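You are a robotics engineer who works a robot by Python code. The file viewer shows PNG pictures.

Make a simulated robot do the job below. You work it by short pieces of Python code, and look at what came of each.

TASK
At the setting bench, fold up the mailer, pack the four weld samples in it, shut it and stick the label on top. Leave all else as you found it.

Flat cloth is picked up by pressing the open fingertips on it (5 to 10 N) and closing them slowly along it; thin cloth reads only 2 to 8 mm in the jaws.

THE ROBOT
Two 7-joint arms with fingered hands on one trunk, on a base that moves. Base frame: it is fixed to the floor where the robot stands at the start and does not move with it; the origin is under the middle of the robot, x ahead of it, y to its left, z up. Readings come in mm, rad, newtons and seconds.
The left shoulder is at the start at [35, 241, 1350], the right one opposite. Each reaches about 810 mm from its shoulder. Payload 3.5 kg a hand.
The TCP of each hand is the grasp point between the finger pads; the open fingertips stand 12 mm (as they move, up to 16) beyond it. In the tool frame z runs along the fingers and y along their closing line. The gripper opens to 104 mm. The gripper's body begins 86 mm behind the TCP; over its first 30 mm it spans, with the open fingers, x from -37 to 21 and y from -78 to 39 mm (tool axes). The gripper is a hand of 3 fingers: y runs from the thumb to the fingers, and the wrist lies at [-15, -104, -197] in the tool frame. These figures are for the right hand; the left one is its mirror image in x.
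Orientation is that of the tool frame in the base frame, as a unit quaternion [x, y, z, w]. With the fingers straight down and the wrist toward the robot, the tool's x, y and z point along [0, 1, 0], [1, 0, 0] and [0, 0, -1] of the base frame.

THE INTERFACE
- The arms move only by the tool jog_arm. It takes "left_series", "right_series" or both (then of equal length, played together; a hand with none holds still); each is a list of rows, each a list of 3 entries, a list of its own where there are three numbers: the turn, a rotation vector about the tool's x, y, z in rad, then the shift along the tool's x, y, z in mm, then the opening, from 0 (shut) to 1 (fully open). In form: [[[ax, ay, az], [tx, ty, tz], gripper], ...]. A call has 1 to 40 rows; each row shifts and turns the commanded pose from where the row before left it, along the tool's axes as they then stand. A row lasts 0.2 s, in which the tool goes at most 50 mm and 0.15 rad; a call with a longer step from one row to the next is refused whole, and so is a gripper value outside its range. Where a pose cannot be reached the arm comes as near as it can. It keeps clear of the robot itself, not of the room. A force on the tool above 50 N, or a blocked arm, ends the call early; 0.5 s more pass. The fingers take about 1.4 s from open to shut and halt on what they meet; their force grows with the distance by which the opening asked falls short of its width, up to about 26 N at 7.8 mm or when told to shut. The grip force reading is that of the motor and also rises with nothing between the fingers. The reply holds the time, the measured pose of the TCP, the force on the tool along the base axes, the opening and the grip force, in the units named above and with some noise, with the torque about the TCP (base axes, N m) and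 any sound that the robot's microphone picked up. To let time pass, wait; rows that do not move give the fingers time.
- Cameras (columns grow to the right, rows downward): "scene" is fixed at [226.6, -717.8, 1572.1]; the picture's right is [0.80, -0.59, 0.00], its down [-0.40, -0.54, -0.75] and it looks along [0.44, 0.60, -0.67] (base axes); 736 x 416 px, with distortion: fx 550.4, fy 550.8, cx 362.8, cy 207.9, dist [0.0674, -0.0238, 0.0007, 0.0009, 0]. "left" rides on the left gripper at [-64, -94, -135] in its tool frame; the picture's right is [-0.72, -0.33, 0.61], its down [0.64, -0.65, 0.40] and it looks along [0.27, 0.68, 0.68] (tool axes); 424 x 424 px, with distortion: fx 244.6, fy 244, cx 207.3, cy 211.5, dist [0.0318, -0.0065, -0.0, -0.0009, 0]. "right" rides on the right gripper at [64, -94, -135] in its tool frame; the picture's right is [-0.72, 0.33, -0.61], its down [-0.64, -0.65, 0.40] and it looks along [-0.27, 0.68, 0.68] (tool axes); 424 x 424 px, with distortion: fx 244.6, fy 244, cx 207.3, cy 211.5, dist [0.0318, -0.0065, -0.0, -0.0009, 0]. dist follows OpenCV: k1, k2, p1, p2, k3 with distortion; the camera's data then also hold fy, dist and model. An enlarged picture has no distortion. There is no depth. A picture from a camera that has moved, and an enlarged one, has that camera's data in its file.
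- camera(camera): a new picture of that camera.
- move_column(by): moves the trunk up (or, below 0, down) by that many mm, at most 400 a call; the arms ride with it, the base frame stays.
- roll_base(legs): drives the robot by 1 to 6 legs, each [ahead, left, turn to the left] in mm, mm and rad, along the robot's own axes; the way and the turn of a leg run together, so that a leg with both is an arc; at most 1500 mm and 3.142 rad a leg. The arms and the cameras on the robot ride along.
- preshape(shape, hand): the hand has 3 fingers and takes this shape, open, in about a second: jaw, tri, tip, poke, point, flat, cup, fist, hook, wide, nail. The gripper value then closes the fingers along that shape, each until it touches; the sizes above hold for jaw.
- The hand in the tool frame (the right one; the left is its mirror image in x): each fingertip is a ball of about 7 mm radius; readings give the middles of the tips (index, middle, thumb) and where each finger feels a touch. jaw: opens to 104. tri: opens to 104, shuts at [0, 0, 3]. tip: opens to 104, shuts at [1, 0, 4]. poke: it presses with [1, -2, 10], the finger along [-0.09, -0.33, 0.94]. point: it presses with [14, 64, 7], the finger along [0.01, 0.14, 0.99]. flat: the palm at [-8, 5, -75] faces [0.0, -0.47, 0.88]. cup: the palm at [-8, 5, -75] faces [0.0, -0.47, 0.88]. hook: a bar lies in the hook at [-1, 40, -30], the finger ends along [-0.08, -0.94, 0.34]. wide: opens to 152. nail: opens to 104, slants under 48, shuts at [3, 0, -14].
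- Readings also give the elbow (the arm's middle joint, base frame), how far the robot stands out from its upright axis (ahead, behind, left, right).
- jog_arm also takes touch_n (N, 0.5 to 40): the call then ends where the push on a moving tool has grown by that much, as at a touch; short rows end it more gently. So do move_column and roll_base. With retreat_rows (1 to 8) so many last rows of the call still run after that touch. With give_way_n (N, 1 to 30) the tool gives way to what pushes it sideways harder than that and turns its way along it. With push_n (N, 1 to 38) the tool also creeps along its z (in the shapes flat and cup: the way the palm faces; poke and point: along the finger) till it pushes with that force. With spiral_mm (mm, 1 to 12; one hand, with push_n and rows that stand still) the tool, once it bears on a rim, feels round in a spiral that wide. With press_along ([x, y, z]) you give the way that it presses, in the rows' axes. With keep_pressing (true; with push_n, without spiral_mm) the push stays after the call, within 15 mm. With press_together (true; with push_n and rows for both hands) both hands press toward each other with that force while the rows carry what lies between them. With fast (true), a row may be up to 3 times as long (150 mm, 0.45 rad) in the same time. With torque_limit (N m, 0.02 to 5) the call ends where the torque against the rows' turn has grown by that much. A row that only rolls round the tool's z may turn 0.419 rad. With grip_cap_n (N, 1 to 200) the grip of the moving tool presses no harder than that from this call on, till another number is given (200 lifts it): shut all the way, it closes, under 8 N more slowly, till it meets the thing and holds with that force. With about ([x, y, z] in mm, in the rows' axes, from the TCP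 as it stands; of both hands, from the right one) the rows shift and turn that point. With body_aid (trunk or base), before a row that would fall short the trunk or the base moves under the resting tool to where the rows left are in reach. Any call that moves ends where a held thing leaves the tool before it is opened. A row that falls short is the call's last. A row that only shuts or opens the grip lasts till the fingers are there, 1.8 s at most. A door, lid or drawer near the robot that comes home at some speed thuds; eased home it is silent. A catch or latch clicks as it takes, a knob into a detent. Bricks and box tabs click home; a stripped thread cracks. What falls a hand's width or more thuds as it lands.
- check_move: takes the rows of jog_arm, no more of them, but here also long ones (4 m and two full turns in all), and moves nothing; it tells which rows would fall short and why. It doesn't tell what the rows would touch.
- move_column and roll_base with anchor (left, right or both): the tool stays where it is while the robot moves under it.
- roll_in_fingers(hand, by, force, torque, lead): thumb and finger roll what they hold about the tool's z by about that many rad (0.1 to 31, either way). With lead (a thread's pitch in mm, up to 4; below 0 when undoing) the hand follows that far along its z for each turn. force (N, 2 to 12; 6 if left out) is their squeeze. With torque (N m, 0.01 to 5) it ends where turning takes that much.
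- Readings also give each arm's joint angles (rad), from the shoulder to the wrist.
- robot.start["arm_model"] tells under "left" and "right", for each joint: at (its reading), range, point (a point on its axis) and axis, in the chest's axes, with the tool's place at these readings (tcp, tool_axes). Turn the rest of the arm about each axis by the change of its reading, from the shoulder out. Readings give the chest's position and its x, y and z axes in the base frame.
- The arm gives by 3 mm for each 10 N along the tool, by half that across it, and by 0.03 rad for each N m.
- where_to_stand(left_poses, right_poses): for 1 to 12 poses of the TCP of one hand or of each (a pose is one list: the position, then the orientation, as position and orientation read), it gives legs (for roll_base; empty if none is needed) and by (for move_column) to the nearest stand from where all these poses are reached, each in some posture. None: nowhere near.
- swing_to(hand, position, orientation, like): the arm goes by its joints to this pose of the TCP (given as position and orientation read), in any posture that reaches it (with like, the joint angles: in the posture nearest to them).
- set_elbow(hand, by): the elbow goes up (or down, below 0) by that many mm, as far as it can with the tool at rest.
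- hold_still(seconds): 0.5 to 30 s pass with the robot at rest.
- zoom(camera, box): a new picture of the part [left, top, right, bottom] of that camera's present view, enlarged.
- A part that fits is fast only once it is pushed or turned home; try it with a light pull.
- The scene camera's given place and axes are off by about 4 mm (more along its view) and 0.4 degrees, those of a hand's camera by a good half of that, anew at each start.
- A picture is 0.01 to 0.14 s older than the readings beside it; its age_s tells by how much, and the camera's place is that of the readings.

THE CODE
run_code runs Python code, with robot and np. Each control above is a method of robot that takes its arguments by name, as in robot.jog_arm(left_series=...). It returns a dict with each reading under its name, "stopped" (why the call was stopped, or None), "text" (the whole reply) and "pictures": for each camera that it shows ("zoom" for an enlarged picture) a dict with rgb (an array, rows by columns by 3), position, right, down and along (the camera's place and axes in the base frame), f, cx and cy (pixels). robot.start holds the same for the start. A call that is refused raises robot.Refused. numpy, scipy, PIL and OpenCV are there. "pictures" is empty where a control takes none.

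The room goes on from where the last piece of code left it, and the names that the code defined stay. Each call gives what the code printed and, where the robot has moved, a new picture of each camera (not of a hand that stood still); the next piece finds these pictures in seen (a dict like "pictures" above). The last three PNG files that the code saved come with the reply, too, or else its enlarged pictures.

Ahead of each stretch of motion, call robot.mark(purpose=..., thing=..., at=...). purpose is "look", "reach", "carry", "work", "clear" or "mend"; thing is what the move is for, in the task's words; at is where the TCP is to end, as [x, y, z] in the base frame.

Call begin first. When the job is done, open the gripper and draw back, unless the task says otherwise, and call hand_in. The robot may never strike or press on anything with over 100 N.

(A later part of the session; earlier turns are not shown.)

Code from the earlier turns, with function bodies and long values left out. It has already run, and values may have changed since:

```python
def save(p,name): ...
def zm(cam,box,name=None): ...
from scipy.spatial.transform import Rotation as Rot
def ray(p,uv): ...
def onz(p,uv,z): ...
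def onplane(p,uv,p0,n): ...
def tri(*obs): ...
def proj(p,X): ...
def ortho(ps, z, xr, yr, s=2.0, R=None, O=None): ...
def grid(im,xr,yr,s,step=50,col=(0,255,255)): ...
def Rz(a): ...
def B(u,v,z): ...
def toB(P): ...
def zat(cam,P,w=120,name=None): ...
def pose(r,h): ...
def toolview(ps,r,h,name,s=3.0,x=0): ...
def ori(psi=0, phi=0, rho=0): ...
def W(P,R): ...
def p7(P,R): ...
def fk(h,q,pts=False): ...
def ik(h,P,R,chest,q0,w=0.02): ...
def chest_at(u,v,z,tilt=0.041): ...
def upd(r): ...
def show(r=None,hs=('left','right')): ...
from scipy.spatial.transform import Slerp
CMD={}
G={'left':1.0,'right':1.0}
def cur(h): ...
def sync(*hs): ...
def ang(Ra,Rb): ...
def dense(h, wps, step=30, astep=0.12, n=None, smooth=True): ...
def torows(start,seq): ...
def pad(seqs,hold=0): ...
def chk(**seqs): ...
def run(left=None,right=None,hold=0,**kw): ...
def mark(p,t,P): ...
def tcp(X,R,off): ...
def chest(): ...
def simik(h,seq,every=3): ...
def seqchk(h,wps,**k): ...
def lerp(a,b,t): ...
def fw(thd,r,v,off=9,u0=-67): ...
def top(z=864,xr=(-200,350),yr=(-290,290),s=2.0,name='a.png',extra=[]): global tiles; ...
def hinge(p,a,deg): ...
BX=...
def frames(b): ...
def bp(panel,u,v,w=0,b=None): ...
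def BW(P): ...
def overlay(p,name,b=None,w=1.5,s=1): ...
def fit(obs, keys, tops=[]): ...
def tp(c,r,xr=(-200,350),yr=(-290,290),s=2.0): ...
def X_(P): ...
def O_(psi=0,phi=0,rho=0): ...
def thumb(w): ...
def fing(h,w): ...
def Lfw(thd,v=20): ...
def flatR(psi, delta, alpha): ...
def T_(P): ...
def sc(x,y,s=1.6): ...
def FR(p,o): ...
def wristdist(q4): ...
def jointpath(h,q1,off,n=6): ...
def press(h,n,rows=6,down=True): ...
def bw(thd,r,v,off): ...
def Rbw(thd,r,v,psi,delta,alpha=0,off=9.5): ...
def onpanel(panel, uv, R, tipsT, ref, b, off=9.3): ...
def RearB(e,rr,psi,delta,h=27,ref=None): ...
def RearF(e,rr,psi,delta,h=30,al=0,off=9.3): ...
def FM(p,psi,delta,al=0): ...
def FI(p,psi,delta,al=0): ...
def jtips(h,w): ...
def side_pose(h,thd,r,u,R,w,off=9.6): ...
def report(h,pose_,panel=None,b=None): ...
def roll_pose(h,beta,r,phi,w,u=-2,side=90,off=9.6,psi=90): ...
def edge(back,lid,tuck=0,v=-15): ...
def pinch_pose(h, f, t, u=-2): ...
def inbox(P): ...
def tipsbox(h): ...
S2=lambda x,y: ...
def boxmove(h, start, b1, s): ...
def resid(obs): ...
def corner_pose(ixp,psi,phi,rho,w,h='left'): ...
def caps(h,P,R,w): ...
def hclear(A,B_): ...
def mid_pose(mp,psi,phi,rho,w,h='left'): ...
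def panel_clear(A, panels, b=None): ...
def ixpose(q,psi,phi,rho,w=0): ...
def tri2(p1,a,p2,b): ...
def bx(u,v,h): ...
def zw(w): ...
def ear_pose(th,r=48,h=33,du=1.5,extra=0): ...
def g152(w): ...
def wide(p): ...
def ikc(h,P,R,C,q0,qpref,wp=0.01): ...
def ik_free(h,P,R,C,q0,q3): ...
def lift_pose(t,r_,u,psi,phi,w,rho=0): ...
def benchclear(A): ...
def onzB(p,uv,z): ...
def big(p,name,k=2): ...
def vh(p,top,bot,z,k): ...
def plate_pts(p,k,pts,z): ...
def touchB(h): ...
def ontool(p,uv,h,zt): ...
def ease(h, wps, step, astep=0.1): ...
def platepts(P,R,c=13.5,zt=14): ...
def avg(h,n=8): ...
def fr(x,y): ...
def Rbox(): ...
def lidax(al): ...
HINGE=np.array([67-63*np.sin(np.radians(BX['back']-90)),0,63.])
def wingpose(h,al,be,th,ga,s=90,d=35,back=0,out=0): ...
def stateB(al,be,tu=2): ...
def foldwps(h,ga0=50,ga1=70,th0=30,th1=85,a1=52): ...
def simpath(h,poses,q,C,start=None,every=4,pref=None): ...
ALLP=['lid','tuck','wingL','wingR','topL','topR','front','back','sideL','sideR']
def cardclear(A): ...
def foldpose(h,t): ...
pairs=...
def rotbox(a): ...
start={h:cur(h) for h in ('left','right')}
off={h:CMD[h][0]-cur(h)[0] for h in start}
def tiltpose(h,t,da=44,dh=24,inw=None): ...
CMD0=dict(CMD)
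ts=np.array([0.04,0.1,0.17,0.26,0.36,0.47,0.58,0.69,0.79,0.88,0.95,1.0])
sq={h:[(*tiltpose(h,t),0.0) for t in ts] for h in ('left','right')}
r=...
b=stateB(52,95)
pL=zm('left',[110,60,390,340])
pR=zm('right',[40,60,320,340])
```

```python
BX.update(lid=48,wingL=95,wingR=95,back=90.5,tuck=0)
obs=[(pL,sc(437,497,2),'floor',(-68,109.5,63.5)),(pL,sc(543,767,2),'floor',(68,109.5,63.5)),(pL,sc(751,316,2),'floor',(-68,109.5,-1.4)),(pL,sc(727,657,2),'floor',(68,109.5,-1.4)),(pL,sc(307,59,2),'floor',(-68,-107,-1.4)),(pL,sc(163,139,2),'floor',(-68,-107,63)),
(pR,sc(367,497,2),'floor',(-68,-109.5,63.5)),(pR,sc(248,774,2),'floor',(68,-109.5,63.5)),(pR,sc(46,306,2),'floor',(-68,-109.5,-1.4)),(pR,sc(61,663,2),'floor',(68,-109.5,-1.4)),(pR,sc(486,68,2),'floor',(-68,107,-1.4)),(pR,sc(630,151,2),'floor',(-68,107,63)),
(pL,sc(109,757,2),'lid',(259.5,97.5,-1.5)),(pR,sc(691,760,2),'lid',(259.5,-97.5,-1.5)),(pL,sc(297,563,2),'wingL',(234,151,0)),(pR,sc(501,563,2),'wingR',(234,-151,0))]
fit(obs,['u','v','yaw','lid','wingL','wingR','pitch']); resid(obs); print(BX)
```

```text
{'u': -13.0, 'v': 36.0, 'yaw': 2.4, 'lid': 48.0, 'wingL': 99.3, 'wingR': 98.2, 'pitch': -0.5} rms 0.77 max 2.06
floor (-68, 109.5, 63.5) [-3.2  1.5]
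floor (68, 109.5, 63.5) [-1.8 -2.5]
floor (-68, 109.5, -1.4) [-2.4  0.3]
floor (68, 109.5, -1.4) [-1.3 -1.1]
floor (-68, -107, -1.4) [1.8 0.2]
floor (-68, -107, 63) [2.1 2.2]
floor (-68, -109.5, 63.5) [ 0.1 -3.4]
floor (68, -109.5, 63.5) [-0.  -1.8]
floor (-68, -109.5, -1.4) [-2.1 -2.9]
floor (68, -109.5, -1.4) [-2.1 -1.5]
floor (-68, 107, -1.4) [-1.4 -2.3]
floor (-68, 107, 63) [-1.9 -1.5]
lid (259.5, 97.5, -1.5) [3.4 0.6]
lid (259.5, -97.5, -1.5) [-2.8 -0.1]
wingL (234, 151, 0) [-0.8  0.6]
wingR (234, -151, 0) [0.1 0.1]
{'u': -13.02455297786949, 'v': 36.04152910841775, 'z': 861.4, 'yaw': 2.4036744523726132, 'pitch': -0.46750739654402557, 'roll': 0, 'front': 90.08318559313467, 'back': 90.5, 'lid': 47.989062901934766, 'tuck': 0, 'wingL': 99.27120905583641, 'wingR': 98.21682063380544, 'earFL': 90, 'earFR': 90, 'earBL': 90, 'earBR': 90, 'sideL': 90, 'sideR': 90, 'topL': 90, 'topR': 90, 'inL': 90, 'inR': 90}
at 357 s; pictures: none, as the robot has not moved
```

```python
BX['pitch']=0; HINGE=np.array([66.5,0,63.]); AL=48.5
def tuckpt(al,tau,d,off=0):
    a=np.radians(al); b=np.radians(al+tau)
    return HINGE+129.5*np.array([-np.sin(a),0,np.cos(a)])+d*np.array([-np.sin(b),0,np.cos(b)])+off*np.array([np.cos(b),0,np.sin(b)])
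WT=84; V0=-25
def tuckpose(al,tau,d,gap,psi,phi,rho,w=WT,v=V0):
    R=ori(BX['yaw']+psi,phi,rho); X=tuckpt(al,tau,d,8.7+gap); X[1]=v
    return bx(*X)-R@jtips('right',w)[1],R
def fp(t):   # fold schedule
    tau=112*t; al=AL+np.interp(tau,[0,70,112],[0,4,9]); d=52-12*t
    return al,tau,d,np.interp(t,[0,0.4,1],[85,82,70]),np.interp(t,[0,0.5,1],[50,48,35]),np.interp(t,[0,0.45,1],[22,10,0])
for t in np.linspace(0,1,9):
    al,tau,d,psi,phi,rho=fp(t); P,R=tuckpose(al,tau,d,0,psi,phi,rho); b=stateB(al,92,tau)
    A=caps('right',P,R,WT); Fi=np.linalg.inv(frames(b)['tuck'])
    tp=[(Fi@np.r_[P+R@x,1])[:3] for x in jtips('right',WT)]
    print(round(al),round(tau),'idx',np.round([tp[0][0]-259.5,tp[0][2]],1),'mid',np.round([tp[1][0]-259.5,tp[1][2]],1),'thumb',inbox(P+R@jtips('right',WT)[2]),panel_clear(A,['tuck'],b),panel_clear(A[len(A)//3:],['tuck'],b),panel_clear(A,['lid','wingR','front','sideR','topR'],b),'tip',tuckpt(al,tau,57.5)[[0,2]],'L',hclear(A,caps('left',*cur('left'),3)))
```

```text
48 0 idx [67.4 -2.3] mid [52.  -8.7] thumb [-107.2  -86.3  124.2] (-0.3, 'tuck') (25.6, 'tuck') (44.7, 'lid') tip [-73.6 186.9] L 91.66550767285027
49 14 idx [66.9 -5.5] mid [50.5 -8.7] thumb [-113.5  -86.6  110.7] (-0.4, 'tuck') (26.1, 'tuck') (43.4, 'lid') tip [-83.  173.3] L 83.0805542122538
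50 28 idx [65.7 -8.9] mid [49.  -8.7] thumb [-116.6  -87.1   96.2] (-0.4, 'tuck') (26.9, 'tuck') (41.6, 'lid') tip [-89.1 157.9] L 75.70566974054225
51 42 idx [ 63.8 -12.2] mid [47.5 -8.7] thumb [-116.4  -87.7   81.4] (-0.5, 'tuck') (27.4, 'tuck') (39.8, 'lid') tip [-91.4 141.8] L 70.20546955802122
52 56 idx [ 61.2 -15.4] mid [46.  -8.7] thumb [-115.   -87.6   67.4] (-0.5, 'tuck') (27.8, 'tuck') (36.6, 'lid') tip [-89.9 125.8] L 66.60886642574229
52 70 idx [ 57.7 -18.6] mid [44.5 -8.7] thumb [-112.3  -90.7   58.2] (-0.5, 'tuck') (30.6, 'tuck') (32.0, 'lid') tip [-84.7 110.9] L 64.2988225169738
54 84 idx [ 53.5 -21.3] mid [43.  -8.7] thumb [-108.4  -93.6   48.9] (-0.4, 'tuck') (31.3, 'tuck') (26.4, 'lid') tip [-76.8  96. ] L 62.11206909066978
56 98 idx [ 48.6 -23.3] mid [41.5 -8.7] thumb [-102.9  -96.2   42.5] (-0.4, 'tuck') (28.8, 'tuck') (18.3, 'lid') tip [-66.   84.1] L 59.657077568000645
58 112 idx [ 43.5 -24.4] mid [40.  -8.7] thumb [-96.7 -98.5  39.1] (-0.4, 'tuck') (23.0, 'tuck') (9.4, 'lid') tip [-53.2  76. ] L 56.43401004137195
at 357 s; pictures: none, as the robot has not moved
```

```python
sync('right'); P,R=CMD['right']; b0=stateB(AL,92,0)
PT,RT=tuckpose(AL,0,52,1.0,85,50,22); PT2,_=tuckpose(AL,0,54,16,85,50,22,v=-45)
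sl=Slerp([0,1],Rot.from_matrix([R,RT]))
wps=[(P-R[:,2]*22-R[:,1]*4,R,g152(26)),(P-R[:,2]*48-R[:,1]*14,sl(0.1).as_matrix(),g152(38)),(bx(-112,-130,140),sl(0.5).as_matrix(),g152(66)),(bx(-100,-110,172),sl(0.85).as_matrix(),g152(WT)),(PT2,RT,g152(WT)),(PT,RT,g152(WT))]
G['right']=20/152.
seq=ease('right',wps,step=22,astep=0.125)
AL_=caps('left',*cur('left'),3)
for Pq,Rq,g in seq:
    A=caps('right',Pq,Rq,g*152); print(inbox(Pq),round(g*152),panel_clear(A,ALLP,b0),round(hclear(A,AL_)))
simik('right',seq,every=4)
r=chk(right=seq); G['right']=0.0
```

```text
[-35.1 -90.8  95.8] 22 (3.5, 'wingR') 81
[-47.3 -94.4 100.2] 26 (9.1, 'wingR') 86
[ -65.2 -102.8  106.4] 34 (19.2, 'wingR') 99
[ -77.2 -109.4  112.2] 41 (29.3, 'wingR') 108
[ -86.3 -114.5  117. ] 45 (38.3, 'wingR') 115
[ -95.7 -120.1  122.2] 50 (37.3, 'tuck') 124
[-103.5 -124.8  127.4] 55 (36.4, 'tuck') 131
[-108.5 -127.8  132. ] 59 (35.9, 'tuck') 135
[-111.7 -129.8  137.5] 64 (34.1, 'tuck') 137
[-111.8 -129.7  143.6] 68 (28.9, 'tuck') 138
[-110.6 -127.7  151.2] 72 (22.5, 'tuck') 138
[-108.7 -124.6  158.1] 75 (17.2, 'tuck') 138
[-105.9 -119.8  165.2] 78 (12.5, 'tuck') 137
[-102.3 -113.8  170.4] 82 (9.4, 'tuck') 136
[ -98.1 -107.4  172.5] 84 (6.9, 'tuck') 133
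[-86.8 -92.7 173.8] 84 (10.4, 'tuck') 125
[-80.8 -75.4 174. ] 84 (13.5, 'tuck') 114
[-84.8 -64.6 167.4] 84 (6.9, 'tuck') 101
[-89.2 -57.8 161.7] 84 (0.7, 'tuck') 92
0 [-44.3 -56.1 957.2] [-0.27  0.67 -0.51  2.1   0.7  -0.2  -1.75] elb [-424.6 -352.7 1094.6] wr [-211.8 -179.1 1039.7] 0.0 0.0
4 [-94.4 -82.  978.4] [-0.33  1.   -0.49  2.27  1.05 -0.18 -1.55] elb [-410.4 -423.3 1164.5] wr [-225.8 -228.7 1084.6] 0.0 0.0
8 [-119.1  -98.3  998.9] [ 0.91  1.39 -1.77  2.23  0.4   0.24 -0.15] elb [-312.8 -466.5 1278.7] wr [-192.7 -277.5 1110.7] 0.0 0.0
12 [-113.8  -88.1 1026.6] [ 1.28  1.3  -2.03  2.05  0.13  0.56  0.68] elb [-275.6 -457.7 1288.3] wr [-131.7 -293.6 1113. ] 0.0 0.0
16 [ -90.6  -42.7 1035.4] [ 1.25  1.02 -2.03  1.77  0.31  0.83  0.99] elb [-208.7 -417.  1259.7] wr [ -69.  -262.1 1073.1] 0.0 0.0
18 [ -99.7  -25.4 1023.1] [ 1.2   0.99 -2.01  1.78  0.33  0.79  0.94] elb [-204.4 -410.  1248.2] wr [ -78.1 -244.8 1060.8] 0.0 0.0
check 19 rows: every row is in reach
right fingertips at the last pose, as now bent (base frame): [[529.0, -360.0, 1024.0], [545.0, -356.0, 1018.0], [533.0, -370.0, 1010.0]]
at 357 s; pictures: scene
```

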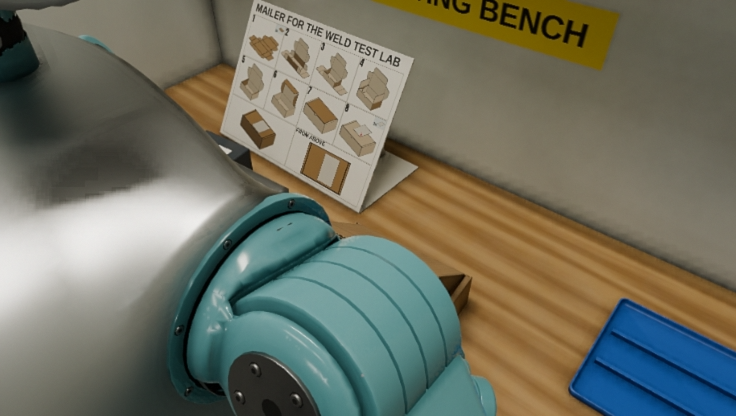

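```python
Ym=BX['yaw']
wps=[(P-R[:,2]*22-R[:,1]*4,R,g152(26)),(P-R[:,2]*44-R[:,1]*22,ori(Ym+90,0,-63),g152(34)),(bx(-98,-150,135),ori(Ym+89,12,-30),g152(52)),(bx(-94,-140,178),ori(Ym+87,32,2),g152(74)),(bx(-84,-104,182),ori(Ym+85,46,18),g152(WT)),(PT2,RT,g152(WT)),(PT,RT,g152(WT))]
G['right']=20/152.
seq=ease('right',wps,step=22,astep=0.125)
for Pq,Rq,g in seq:
    A=caps('right',Pq,Rq,g*152); print(inbox(Pq),round(g*152),panel_clear(A,ALLP,b0),round(hclear(A,AL_)))
simik('right',seq,every=2)
r=chk(right=seq); G['right']=0.0
```

```text
[-35.4 -90.3  95.8] 22 (3.0, 'wingR') 81
[-49.4 -95.5 101. ] 27 (10.7, 'wingR') 87
[ -62.5 -108.6  106. ] 32 (11.2, 'wingR') 101
[ -72.6 -120.2  111.5] 36 (19.1, 'wingR') 115
[ -81.7 -130.6  116.8] 40 (29.7, 'wingR') 127
[ -89.4 -139.7  121.9] 44 (35.2, 'tuck') 138
[ -95.1 -146.5  127.4] 47 (36.0, 'tuck') 147
[ -97.9 -149.8  133.4] 51 (35.1, 'tuck') 153
[ -97.9 -149.8  140.8] 55 (30.9, 'tuck') 155
[ -97.5 -148.9  149.2] 59 (26.3, 'tuck') 157
[ -96.8 -147.3  159.5] 63 (23.6, 'tuck') 158
[ -95.9 -145.   169. ] 67 (19.3, 'tuck') 158
[ -94.8 -142.   175.8] 71 (18.1, 'tuck') 158
[ -93.2 -137.9  178.8] 75 (16.7, 'tuck') 157
[ -89.9 -128.   180.7] 79 (14.5, 'tuck') 152
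[ -86.  -113.6  181.8] 82 (15.1, 'tuck') 144
[-83.2 -99.2 181.5] 84 (17.9, 'tuck') 135
[-80.7 -77.5 174.1] 84 (13.7, 'tuck') 116
[-84.9 -64.  166.5] 84 (6.0, 'tuck') 100
[-89.2 -57.8 161.7] 84 (0.7, 'tuck') 92
0 [-44.6 -55.7 957.2] [-0.27  0.67 -0.51  2.11  0.7  -0.2  -1.75] elb [-425.  -352.2 1094.3] wr [-212.2 -178.7 1039.7] 0.0 0.0
2 [-70.9 -75.1 967.4] [-0.44  0.64 -0.35  2.24  0.67 -0.32 -1.66] elb [-463.5 -349.  1103.2] wr [-236.6 -189.7 1064.6] 0.0 0.0
4 [-89.1 -97.8 978.2] [-0.45  0.78 -0.24  2.35  0.86 -0.51 -1.49] elb [-452.1 -384.3 1129.6] wr [-226.  -221.  1105.2] 0.0 0.0
6 [-101.9 -114.3  988.8] [-0.39  0.97 -0.17  2.35  1.2  -0.63 -1.41] elb [-418.9 -421.8 1164.3] wr [-198.5 -251.3 1136.9] 0.0 0.0
8 [-104.6 -117.7 1002.2] [-0.24  1.02 -0.17  2.28  1.54 -0.8  -1.39] elb [-389.4 -430.3 1172. ] wr [-160.1 -270.6 1155.8] 0.0 0.0
10 [-103.6 -115.2 1020.9] [-0.11  1.   -0.18  2.17  1.79 -0.96 -1.36] elb [-369.2 -426.3 1165.5] wr [-126.5 -286.8 1162.5] 0.0 0.0
12 [-101.7 -109.8 1037.2] [ 0.02  0.94 -0.22  2.03  1.98 -1.11 -1.29] elb [-347.4 -415.8 1153. ] wr [ -93.2 -298.7 1156.8] 0.0 0.0
14 [ -97.5  -95.6 1042.1] [ 0.07  0.86 -0.26  1.89  2.11 -1.18 -1.24] elb [-337.7 -398.  1133.2] wr [ -75.2 -301.  1127.7] 0.0 0.0
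16 [ -92.   -66.5 1042.9] [ 0.1   0.75 -0.31  1.8   2.18 -1.17 -1.18] elb [-332.8 -373.9 1110.4] wr [ -68.6 -283.1 1093.5] 0.0 0.0
18 [ -95.2  -31.4 1027.9] [ 0.1   0.66 -0.37  1.77  2.15 -1.12 -1.18] elb [-333.4 -351.4 1092.3] wr [ -73.5 -250.9 1065.5] 0.0 0.0
19 [ -99.7  -25.4 1023.1] [ 0.08  0.65 -0.38  1.78  2.14 -1.1  -1.18] elb [-336.3 -348.8 1090. ] wr [ -78.  -244.8 1060.8] 0.0 0.0
check 20 rows: every row is in reach
right fingertips at the last pose, as now bent (base frame): [[530.0, -360.0, 1024.0], [545.0, -356.0, 1018.0], [533.0, -370.0, 1010.0]]
at 357 s; pictures: scene
```

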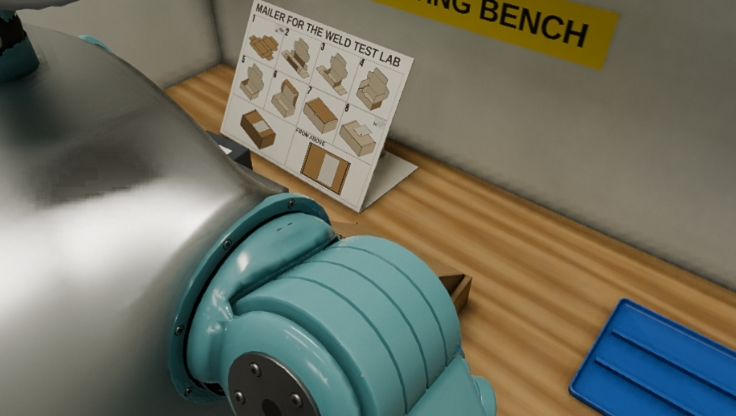

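```python
PL,RL=CMD['left']; vo=Rbox()[:,1]
mark('clear',"the mailer's right wing",P-R[:,2]*44-R[:,1]*22)
r=run(left=[(PL+vo*2.5,RL,0.0),(PL+vo*5.5,RL,0.0)],right=[(P-vo*1.0,R,10/152.),(P-vo*2,R,20/152.)])
show(); 
PT,RT=tuckpose(AL,0,52,2.0,85,50,22)
wps[-1]=(PT,RT,g152(WT))
seq=ease('right',wps,step=22,astep=0.125)
if not r['stopped']:
    mark('reach',"the mailer's tuck flap",PT)
    r=run(right=seq)
show(); tipsbox('right'); tipsbox('left')
for h in ('left','right'):
    p=robot.camera(camera=h)['pictures'][h]; overlay(p,h[0]+'.png',b=b0,s=2)
```

```text
t 357.5 stopped: None
left P [-47.4 127.1 953.5] z [ 0.94  0.   -0.33] y [-0.01 -1.   -0.05] F [-0.   2.1  2.1] T [-0.06 -0.01  0.01] w 2.9 g 5.8
   elbow [-179.4  465.7 1180.2] q [ 1.04  0.62 -2.19  2.07 -0.87 -1.08  0.54]
right P [-35.5 -57.3 952.3] z [ 0.94  0.1  -0.33] y [-0.13  0.99 -0.05] F [-0.6 -1.1  1.6] T [0.01 0.02 0.01] w 8.2 g 0.0
   elbow [-412.9 -354.7 1095.8] q [-0.23  0.67 -0.54  2.07  0.72 -0.18 -1.75]
   > left_touch: [[-5.7, 1.2, 3.2], -, [1.6, -3.4, 2.6]]
   > right_touch: [-, -, [-1.1, -8.7, 3.5]]
   > left joints allow a turn about the tool's z of: [2.967, -3.142]
   > right joints allow a turn about the tool's z of: [3.316, -2.967]
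t 362.2 stopped: None
left P [-46.8 126.7 953.1] z [ 0.94  0.   -0.33] y [-0.01 -1.   -0.05] F [-0.3  1.5  2.1] T [-0.04  0.02  0.01] w 3.4 g 6.2
   elbow [-178.4  465.9 1178.7] q [ 1.04  0.62 -2.19  2.07 -0.88 -1.08  0.54]
right P [ -99.9  -25.3 1021.1] z [-0.21  0.77 -0.6 ] y [0.31 0.64 0.71] F [ 0.1 -0.1 -0.3] T [ 0.02  0.   -0.01] w 82.5 g 0.1
   elbow [-333.1 -350.2 1094.2] q [ 0.09  0.65 -0.39  1.77  2.14 -1.1  -1.19]
   > left_touch: [[-5.9, 1.7, 3.0], -, [0.8, -2.3, 3.0]]
   > right joints allow a turn about the tool's z of: [0.698, -2.443]
right tips tool [[6.5, 49.1, 4.1], [-10.6, 49.1, 4.0], [-0.3, -50.1, 2.7]]  box [[-79.6, -23.4, 194.4], [-63.8, -24.8, 188.0], [-106.5, -86.8, 122.6]]
left tips tool [[-5.1, 5.5, 3.3], [11.4, 5.2, 3.2], [0.2, -8.7, 2.7]]  box [[-28.8, 86.7, 85.5], [-23.5, 86.0, 101.1], [-26.9, 100.5, 91.4]]
   touch box [[-29.2, 90.5, 85.1], None, [-26.7, 94.1, 91.6]]
at 362 s; pictures: scene, right, left, l.png, r.png
```

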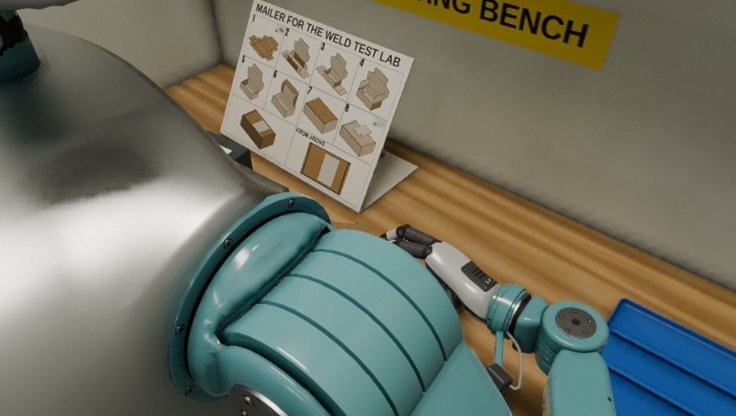

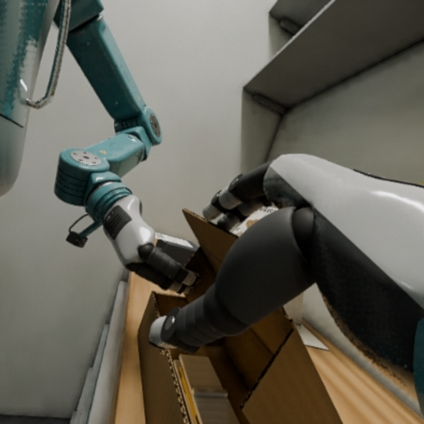

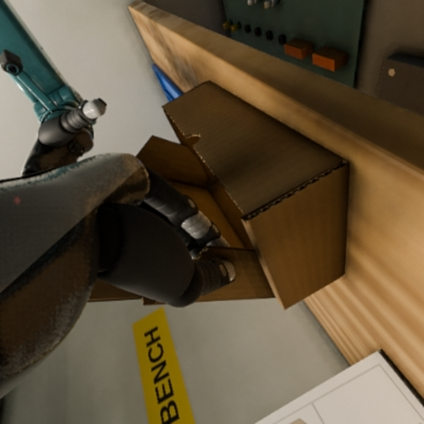

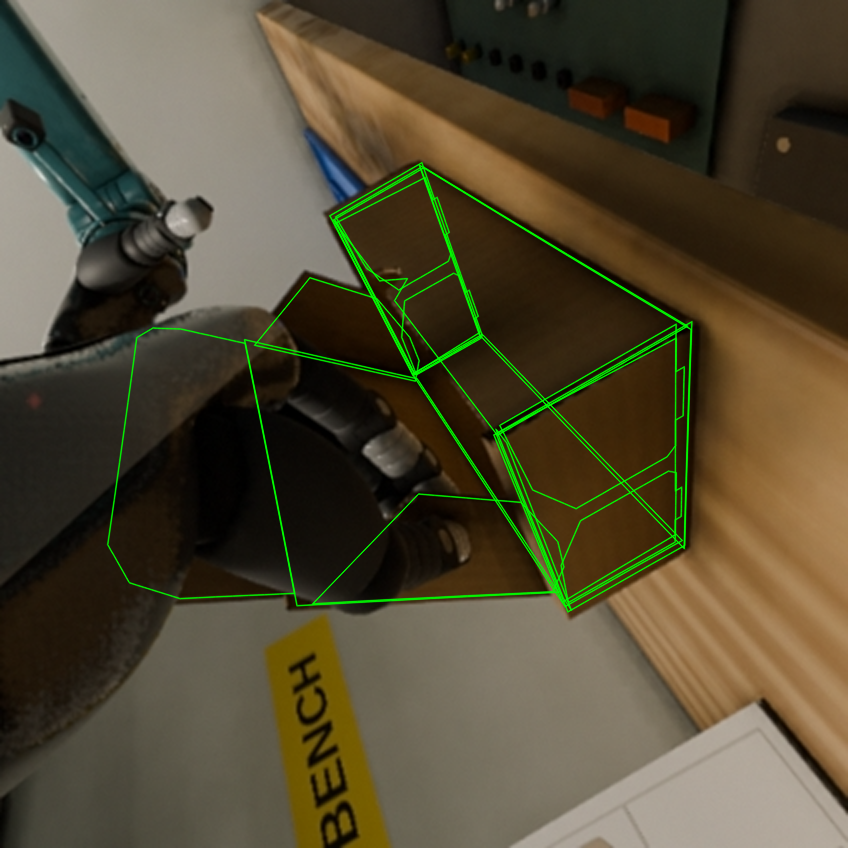

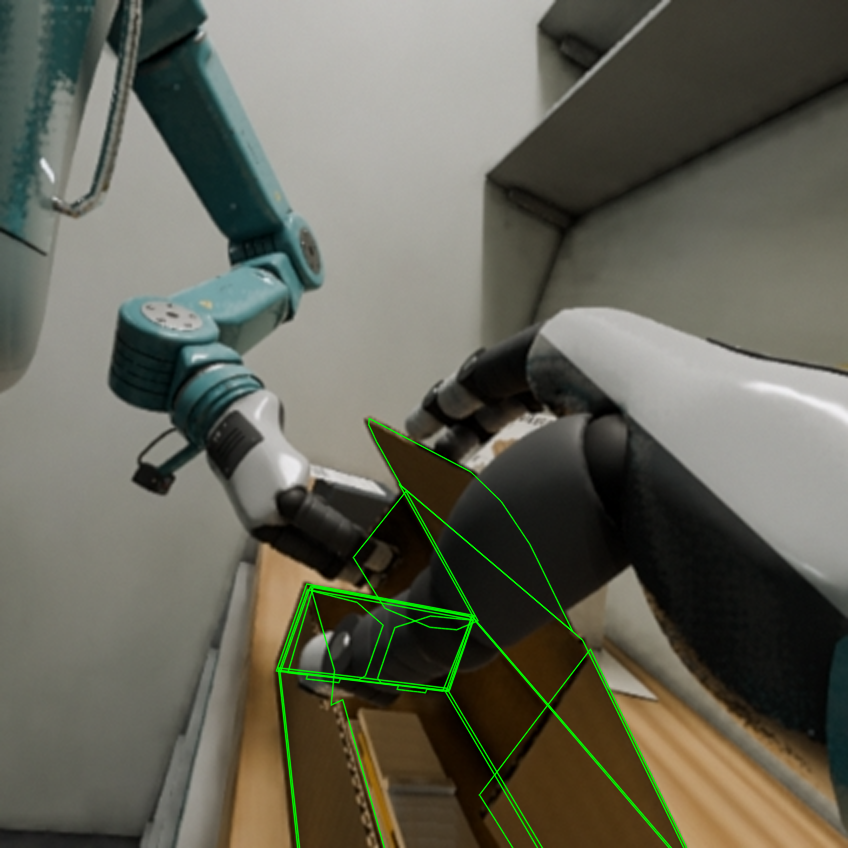

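```python
sync('left'); P,R=CMD['left']; Ym=BX['yaw']
Rs=ori(Ym-86.7,0,0); WS=80
jt=jtips('left',WS)
def stop_at(u,v,h): return bx(u,v,h)-Rs@jt[0]
PS=stop_at(68.5+7.2+1.5,-55,54)
print([inbox(PS+Rs@t) for t in jt])
wps=[(P-R[:,2]*22-R[:,1]*4,R,g152(26)),(P-R[:,2]*42-R[:,1]*24,ori(Ym-90,0,63),g152(32)),(bx(-62,150,118),ori(Ym-90,0,50),g152(38)),(bx(-10,158,135),ori(Ym-89,0,30),g152(46)),(bx(66,95,128),ori(Ym-87,0,6),g152(66)),(PS+Rbox()@np.array([7,14,38]),Rs,g152(WS)),(PS+Rbox()@np.array([3,0,12]),Rs,g152(WS)),(PS,Rs,g152(WS))]
print(np.degrees(ang(R,ori(Ym-90,0,71))))
G['left']=22/152.
seq=ease('left',wps,step=26,astep=0.125)
AR_=caps('right',*cur('right'),84)
for Pq,Rq,g in seq:
    A=caps('left',Pq,Rq,g*152); print(inbox(Pq),round(g*152),panel_clear(A,ALLP,b0),round(hclear(A,AR_)),cardclear(A))
simik('left',seq,every=3)
r=chk(left=seq); G['left']=0.0
```

```text
[array([ 77.2, -55. ,  54. ]), array([ 93.9, -55.3,  53.8]), array([77.8, 39.1, 55.2])]
4.203440598928708
[-39.8  93.4  95.2] 24 (7.1, 'wingL') 89 191.6
[-55.7  99.8 101.1] 27 (9.7, 'wingL') 90 207.3
[-68.1 116.3 106.4] 32 (13.4, 'wingL') 98 220.2
[-65.9 136.8 112.6] 35 (16.9, 'wingL') 110 221.1
[-61.3 150.7 118.7] 38 (22.2, 'tuck') 119 217.5
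[-47.1 155.5 126.4] 41 (9.4, 'tuck') 120 207.1
[-24.8 157.9 133.2] 44 (8.6, 'tuck') 123 189.4
[ -3.6 157.  134.9] 48 (4.6, 'lid') 125 170.6
[ 19.1 145.9 134. ] 53 (12.9, 'lid') 122 151.0
[ 39.1 129.5 132.3] 57 (18.8, 'lid') 121 136.8
[ 58.2 107.8 129.8] 63 (29.9, 'lid') 122 122.9
[ 69.5  87.1 126.6] 67 (35.3, 'lid') 123 112.4
[ 77.9  62.  120.8] 71 (36.7, 'lid') 119 107.4
[ 84.3  35.1 112.1] 75 (34.6, 'lid') 116 109.1
[ 87.4  12.1 100.7] 79 (28.3, 'lid') 117 115.4
[86.3 -2.5 86.1] 80 (16.7, 'lid') 113 121.2
[83.  -8.5 67.3] 80 (4.3, 'back') 103 121.6
[80.5 -8.4 57.8] 80 (1.7, 'back') 101 120.2
0 [-56.7 127.6 956.6] [ 1.03  0.63 -2.19  2.11 -0.87 -1.1   0.51] elb [-181.2  468.1 1179.3] wr [-236.1  230.7 1041.6] 0.0 0.0
3 [-84.6 169.9 974. ] [ 1.14  0.83 -2.21  2.34 -0.67 -1.02  0.55] elb [-199.4  515.5 1217.9] wr [-244.6  267.6 1095.9] 0.0 0.0
6 [-44.4 192.8 994.6] [ 1.59  0.88 -2.27  2.3   0.01 -0.6   0.57] elb [-179.4  528.2 1311.6] wr [-150.5  291.5 1165. ] 0.0 0.0
9 [ 20.6 167.1 993.7] [ 1.91  0.48 -2.52  1.89  0.52 -0.07  0.72] elb [-116.1  435.2 1393.8] wr [ -28.1  268.2 1187.2] 0.0 0.0
12 [ 62.2 101.2 982.2] [ 1.82  0.19 -2.5   1.43 -0.06  0.31  1.63] elb [ -86.5  350.2 1373.8] wr [  54.2  205.3 1180. ] 0.0 0.0
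15 [ 73.3  37.2 947.5] [ 1.66 -0.03 -2.49  1.09 -0.02  0.44  1.7 ] elb [ -81.6  285.8 1324.6] wr [  78.   142.5 1144.8] 0.0 0.0
17 [ 67.8  31.  919.2] [ 1.58 -0.05 -2.49  1.03 -0.03  0.43  1.68] elb [ -84.1  278.1 1300.2] wr [  72.4  136.3 1116.4] 0.0 0.0
check 18 rows: every row is in reach
left fingertips at the last pose, as now bent (base frame): [[677.0, -271.0, 918.0], [692.0, -265.0, 918.0], [676.0, -255.0, 919.0]]
at 362 s; pictures: scene
```

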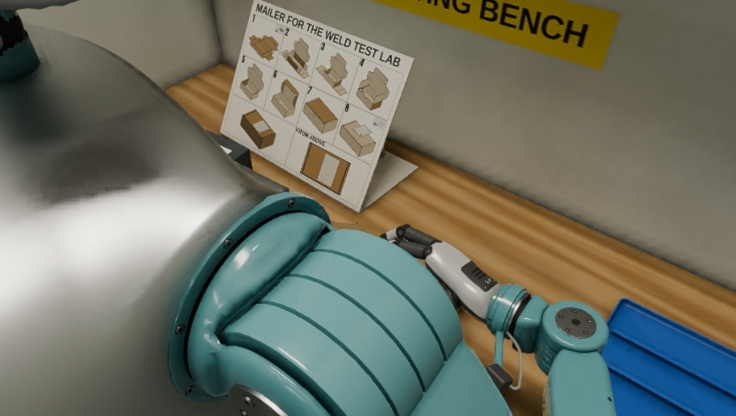

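```python
wps=[(P-R[:,2]*22-R[:,1]*4,R,g152(26)),(P-R[:,2]*42-R[:,1]*26,ori(Ym-90,0,63),g152(32)),(bx(-60,158,118),ori(Ym-90,0,50),g152(36)),(bx(-6,168,135),ori(Ym-89,0,30),g152(44)),(bx(68,98,128),ori(Ym-87,0,6),g152(66)),(PS+Rbox()@np.array([7,14,38]),Rs,g152(WS)),(PS+Rbox()@np.array([4,0,12]),Rs,g152(WS)),(PS,Rs,g152(WS))]
mark('clear',"the mailer's left wing",wps[1][0])
r=run(left=[(P,R,22/152.)])
seq=ease('left',wps,step=26,astep=0.125)
print(min(panel_clear(caps('left',Pq,Rq,g*152),ALLP,b0) for Pq,Rq,g in seq[:-2]))
r=chk(left=seq)
if 'every row' in r['text']:
    mark('reach',"the mailer's back wall",PS)
    r=run(left=seq)
show(); tipsbox('right'); tipsbox('left')
for h in ('left','right'):
    p=robot.camera(camera=h)['pictures'][h]; overlay(p,h[0]+'.png',b=b0,s=2)
```

```text
(7.1, 'wingL')
check 19 rows: every row is in reach
left fingertips at the last pose, as now bent (base frame): [[680.0, -281.0, 917.0], [696.0, -276.0, 917.0], [672.0, -246.0, 918.0]]
t 369.0 stopped: None
left P [ 67.9  33.9 919.9] z [ 0.01 -0.   -1.  ] y [ 0.1 -1.   0. ] F [-0.3  1.1  0.3] T [ 0.05 -0.03  0.01] w 79.3 g 0.2
   elbow [-104.3  330.7 1222.3] q [ 1.24  0.16 -1.72  1.05  1.83 -0.7  -0.84]
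right P [ -98.8  -26.  1021.5] z [-0.21  0.77 -0.6 ] y [0.31 0.64 0.71] F [ 0.9  0.6 -0.4] T [0.05 0.02 0.01] w 82.9 g 0.0
   elbow [-332.8 -349.6 1092.4] q [ 0.09  0.66 -0.4   1.77  2.15 -1.1  -1.2 ]
   > right_touch: [-, [-8.9, 43.7, 8.0], -]
   > left joints allow a turn about the tool's z of: [0.524, -0.175]
right tips tool [[6.5, 49.1, 4.1], [-10.6, 49.1, 4.0], [-0.3, -50.1, 2.7]]  box [[-78.5, -24.1, 194.8], [-62.6, -25.5, 188.4], [-105.4, -87.5, 123.0]]
   touch box [None, [-66.8, -25.6, 182.8], None]
left tips tool [[-6.4, 46.1, 4.6], [11.0, 47.2, 3.2], [-0.4, -47.1, 3.1]]  box [[77.0, -51.9, 53.9], [94.4, -52.0, 55.5], [77.6, 41.5, 55.3]]
at 369 s; pictures: scene, left, l.png, r.png
```

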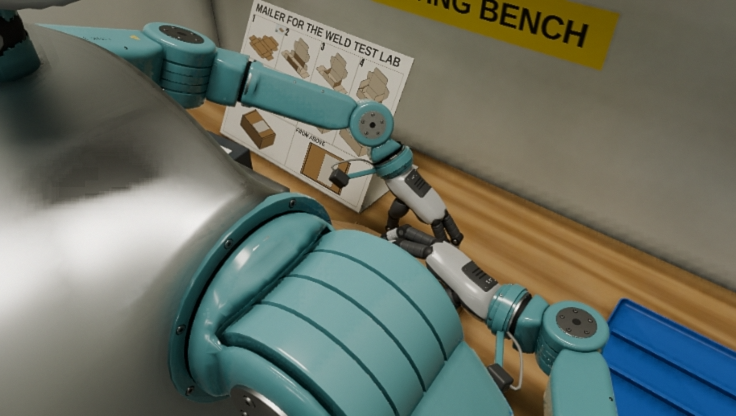

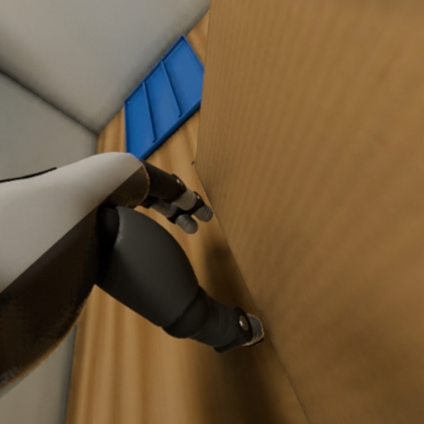

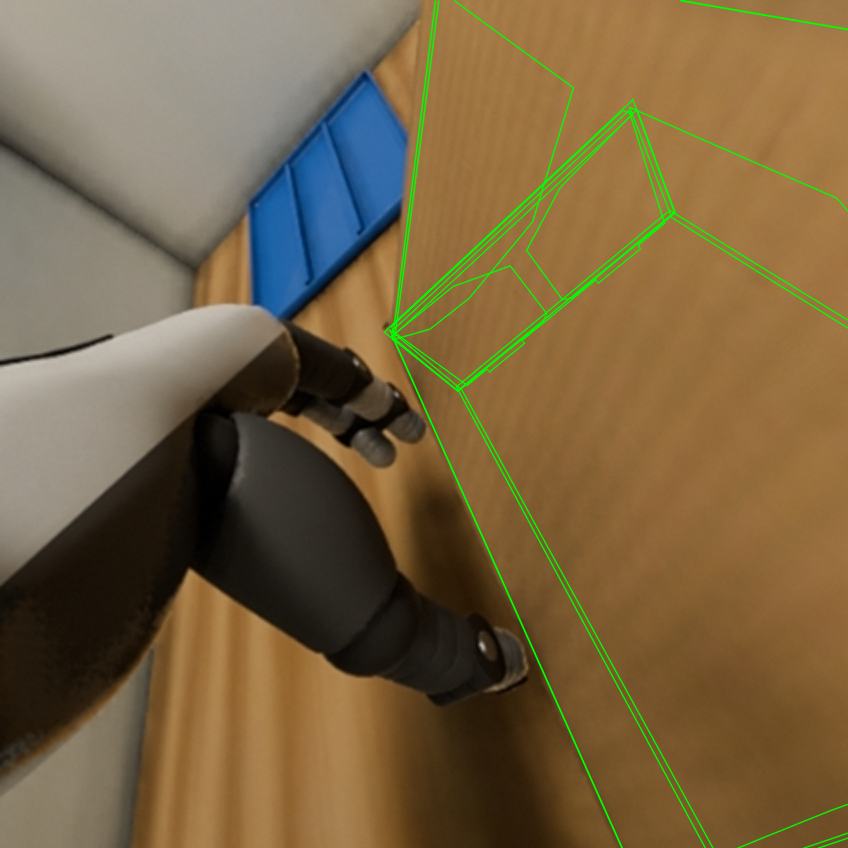

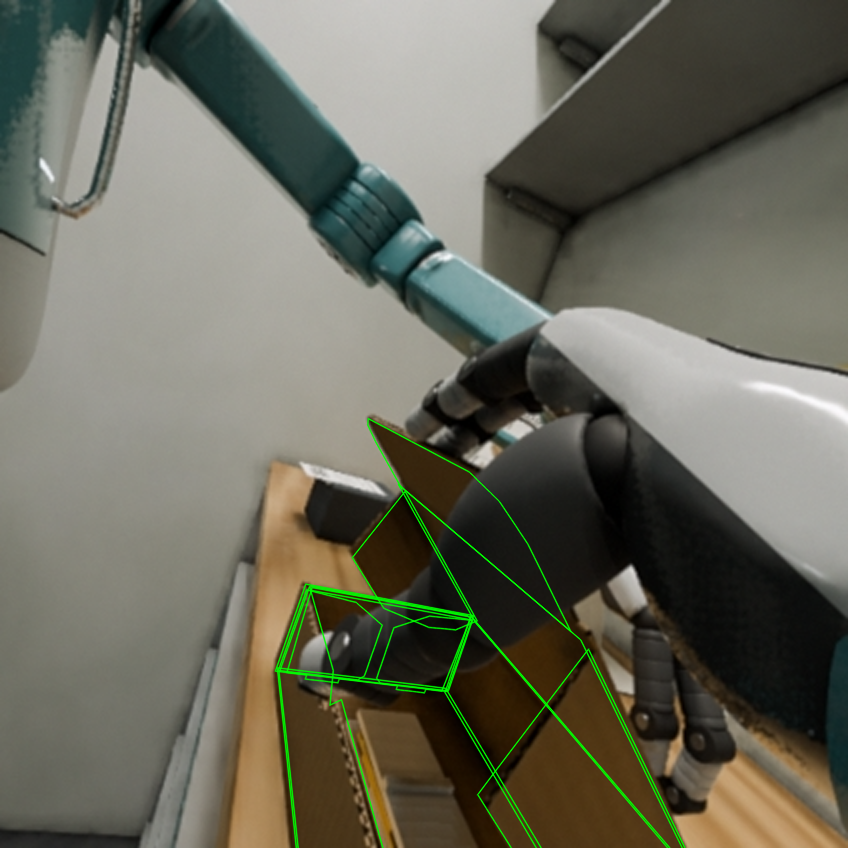

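```python
sync('right')
def fpose(t):
    al,tau,d,psi,phi,rho=fp(t); P,R=tuckpose(al,tau,d-1.5,-0.5,psi,phi,rho)
    return P+Rbox()@np.array([1.5*min(1,max(0,(t-0.3)/0.3)),0,0]),R
ts=[0.03,0.09,0.17,0.26,0.35,0.44,0.53,0.62,0.70]
seq=[(*fpose(t),G['right']) for t in ts]
r=chk(right=seq)
if 'every row' in r['text']:
    mark('work',"the mailer's tuck flap",fpose(1)[0])
    r=run(right=seq)
show(); tipsbox('right'); tipsbox('left')
al,tau=fp(0.7)[:2]; print(al,tau)
p=robot.camera(camera='right')['pictures']['right']; overlay(p,'r.png',b=stateB(al,92,tau),s=2)
p=robot.camera(camera='left')['pictures']['left']; overlay(p,'l.png',b=stateB(al,92,tau),s=1.5)
```

```text
check 9 rows: every row is in reach
right fingertips at the last pose, as now bent (base frame): [[524.0, -329.0, 980.0], [541.0, -327.0, 979.0], [529.0, -402.0, 913.0]]
t 371.3 stopped: None
left P [ 67.6  33.6 920.2] z [ 0.01 -0.   -1.  ] y [ 0.1 -1.   0. ] F [0.4 0.2 0.2] T [0.03 0.01 0.01] w 79.3 g 0.1
   elbow [-104.3  330.7 1222.3] q [ 1.24  0.16 -1.72  1.05  1.83 -0.69 -0.84]
right P [-105.6  -26.2  948.9] z [ 0.07  0.68 -0.73] y [0.21 0.7  0.68] F [-0.3 -0.   1.5] T [ 0.06 -0.01  0.03] w 83.2 g 0.0
   elbow [-380.2 -339.3 1080.1] q [-0.09  0.61 -0.35  1.8   1.96 -0.93 -1.51]
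   > right_touch: [[5.8, 45.4, 7.6], -, -]
   > right joints allow a turn about the tool's z of: [0.698, -4.363]
right tips tool [[6.5, 49.1, 4.1], [-10.6, 49.1, 4.0], [-0.3, -50.1, 2.7]]  box [[-89.2, -19.9, 118.5], [-72.7, -24.1, 117.0], [-106.6, -91.3, 51.5]]
   touch box [[-89.0, -20.2, 113.3], None, None]
left tips tool [[-6.4, 46.1, 4.6], [11.0, 47.2, 3.2], [-0.4, -47.1, 3.1]]  box [[76.8, -52.3, 54.3], [94.2, -52.4, 55.8], [77.4, 41.1, 55.5]]
53.5 78.39999999999999
at 371 s; pictures: scene, right, r.png, l.png
```

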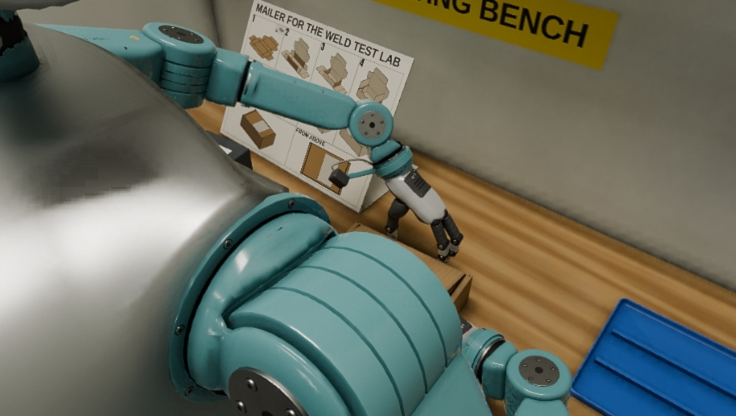

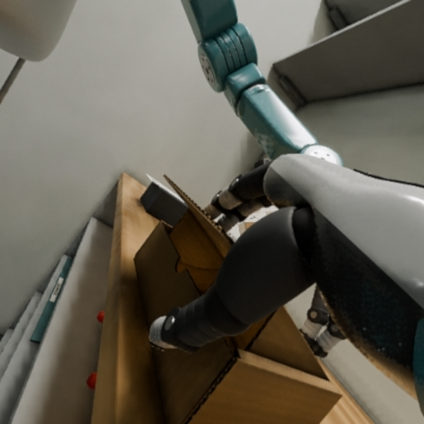

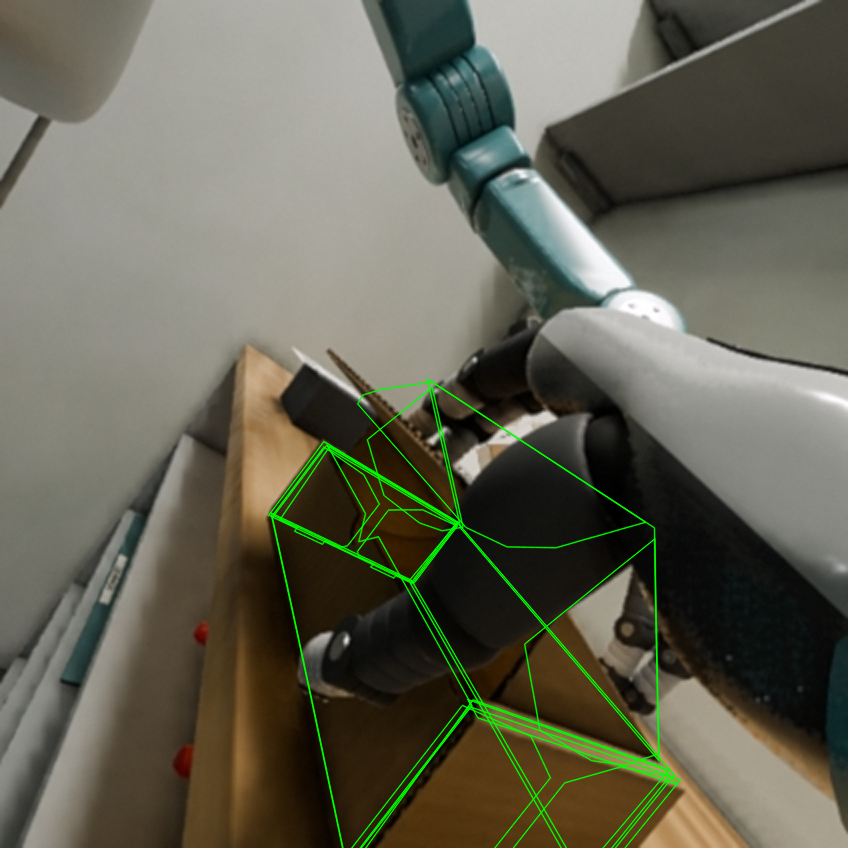

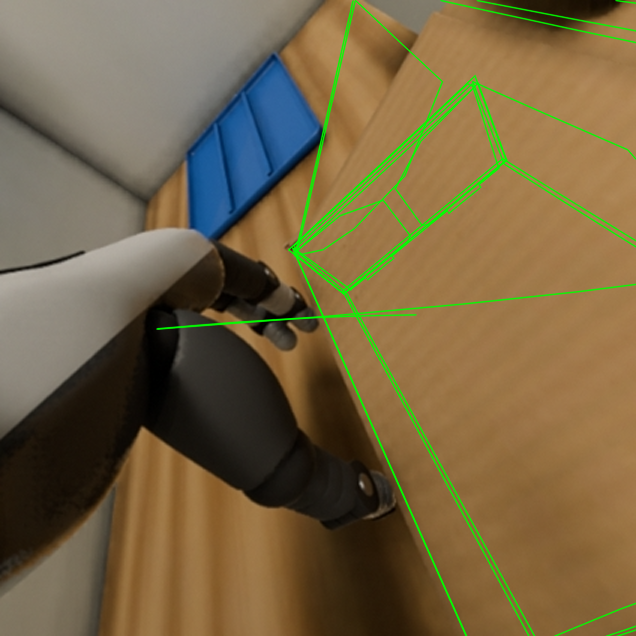

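```python
pR=zm('right',[140,150,280,290]); big(pR,'r.png',2)
pL=zm('left',[180,0,424,244]); big(pL,'l.png',2)
pR2=zm('right',[200,270,354,424]); big(pR2,'r2.png',2)
```

```text
at 371 s; pictures: r.png, l.png, r2.png
```

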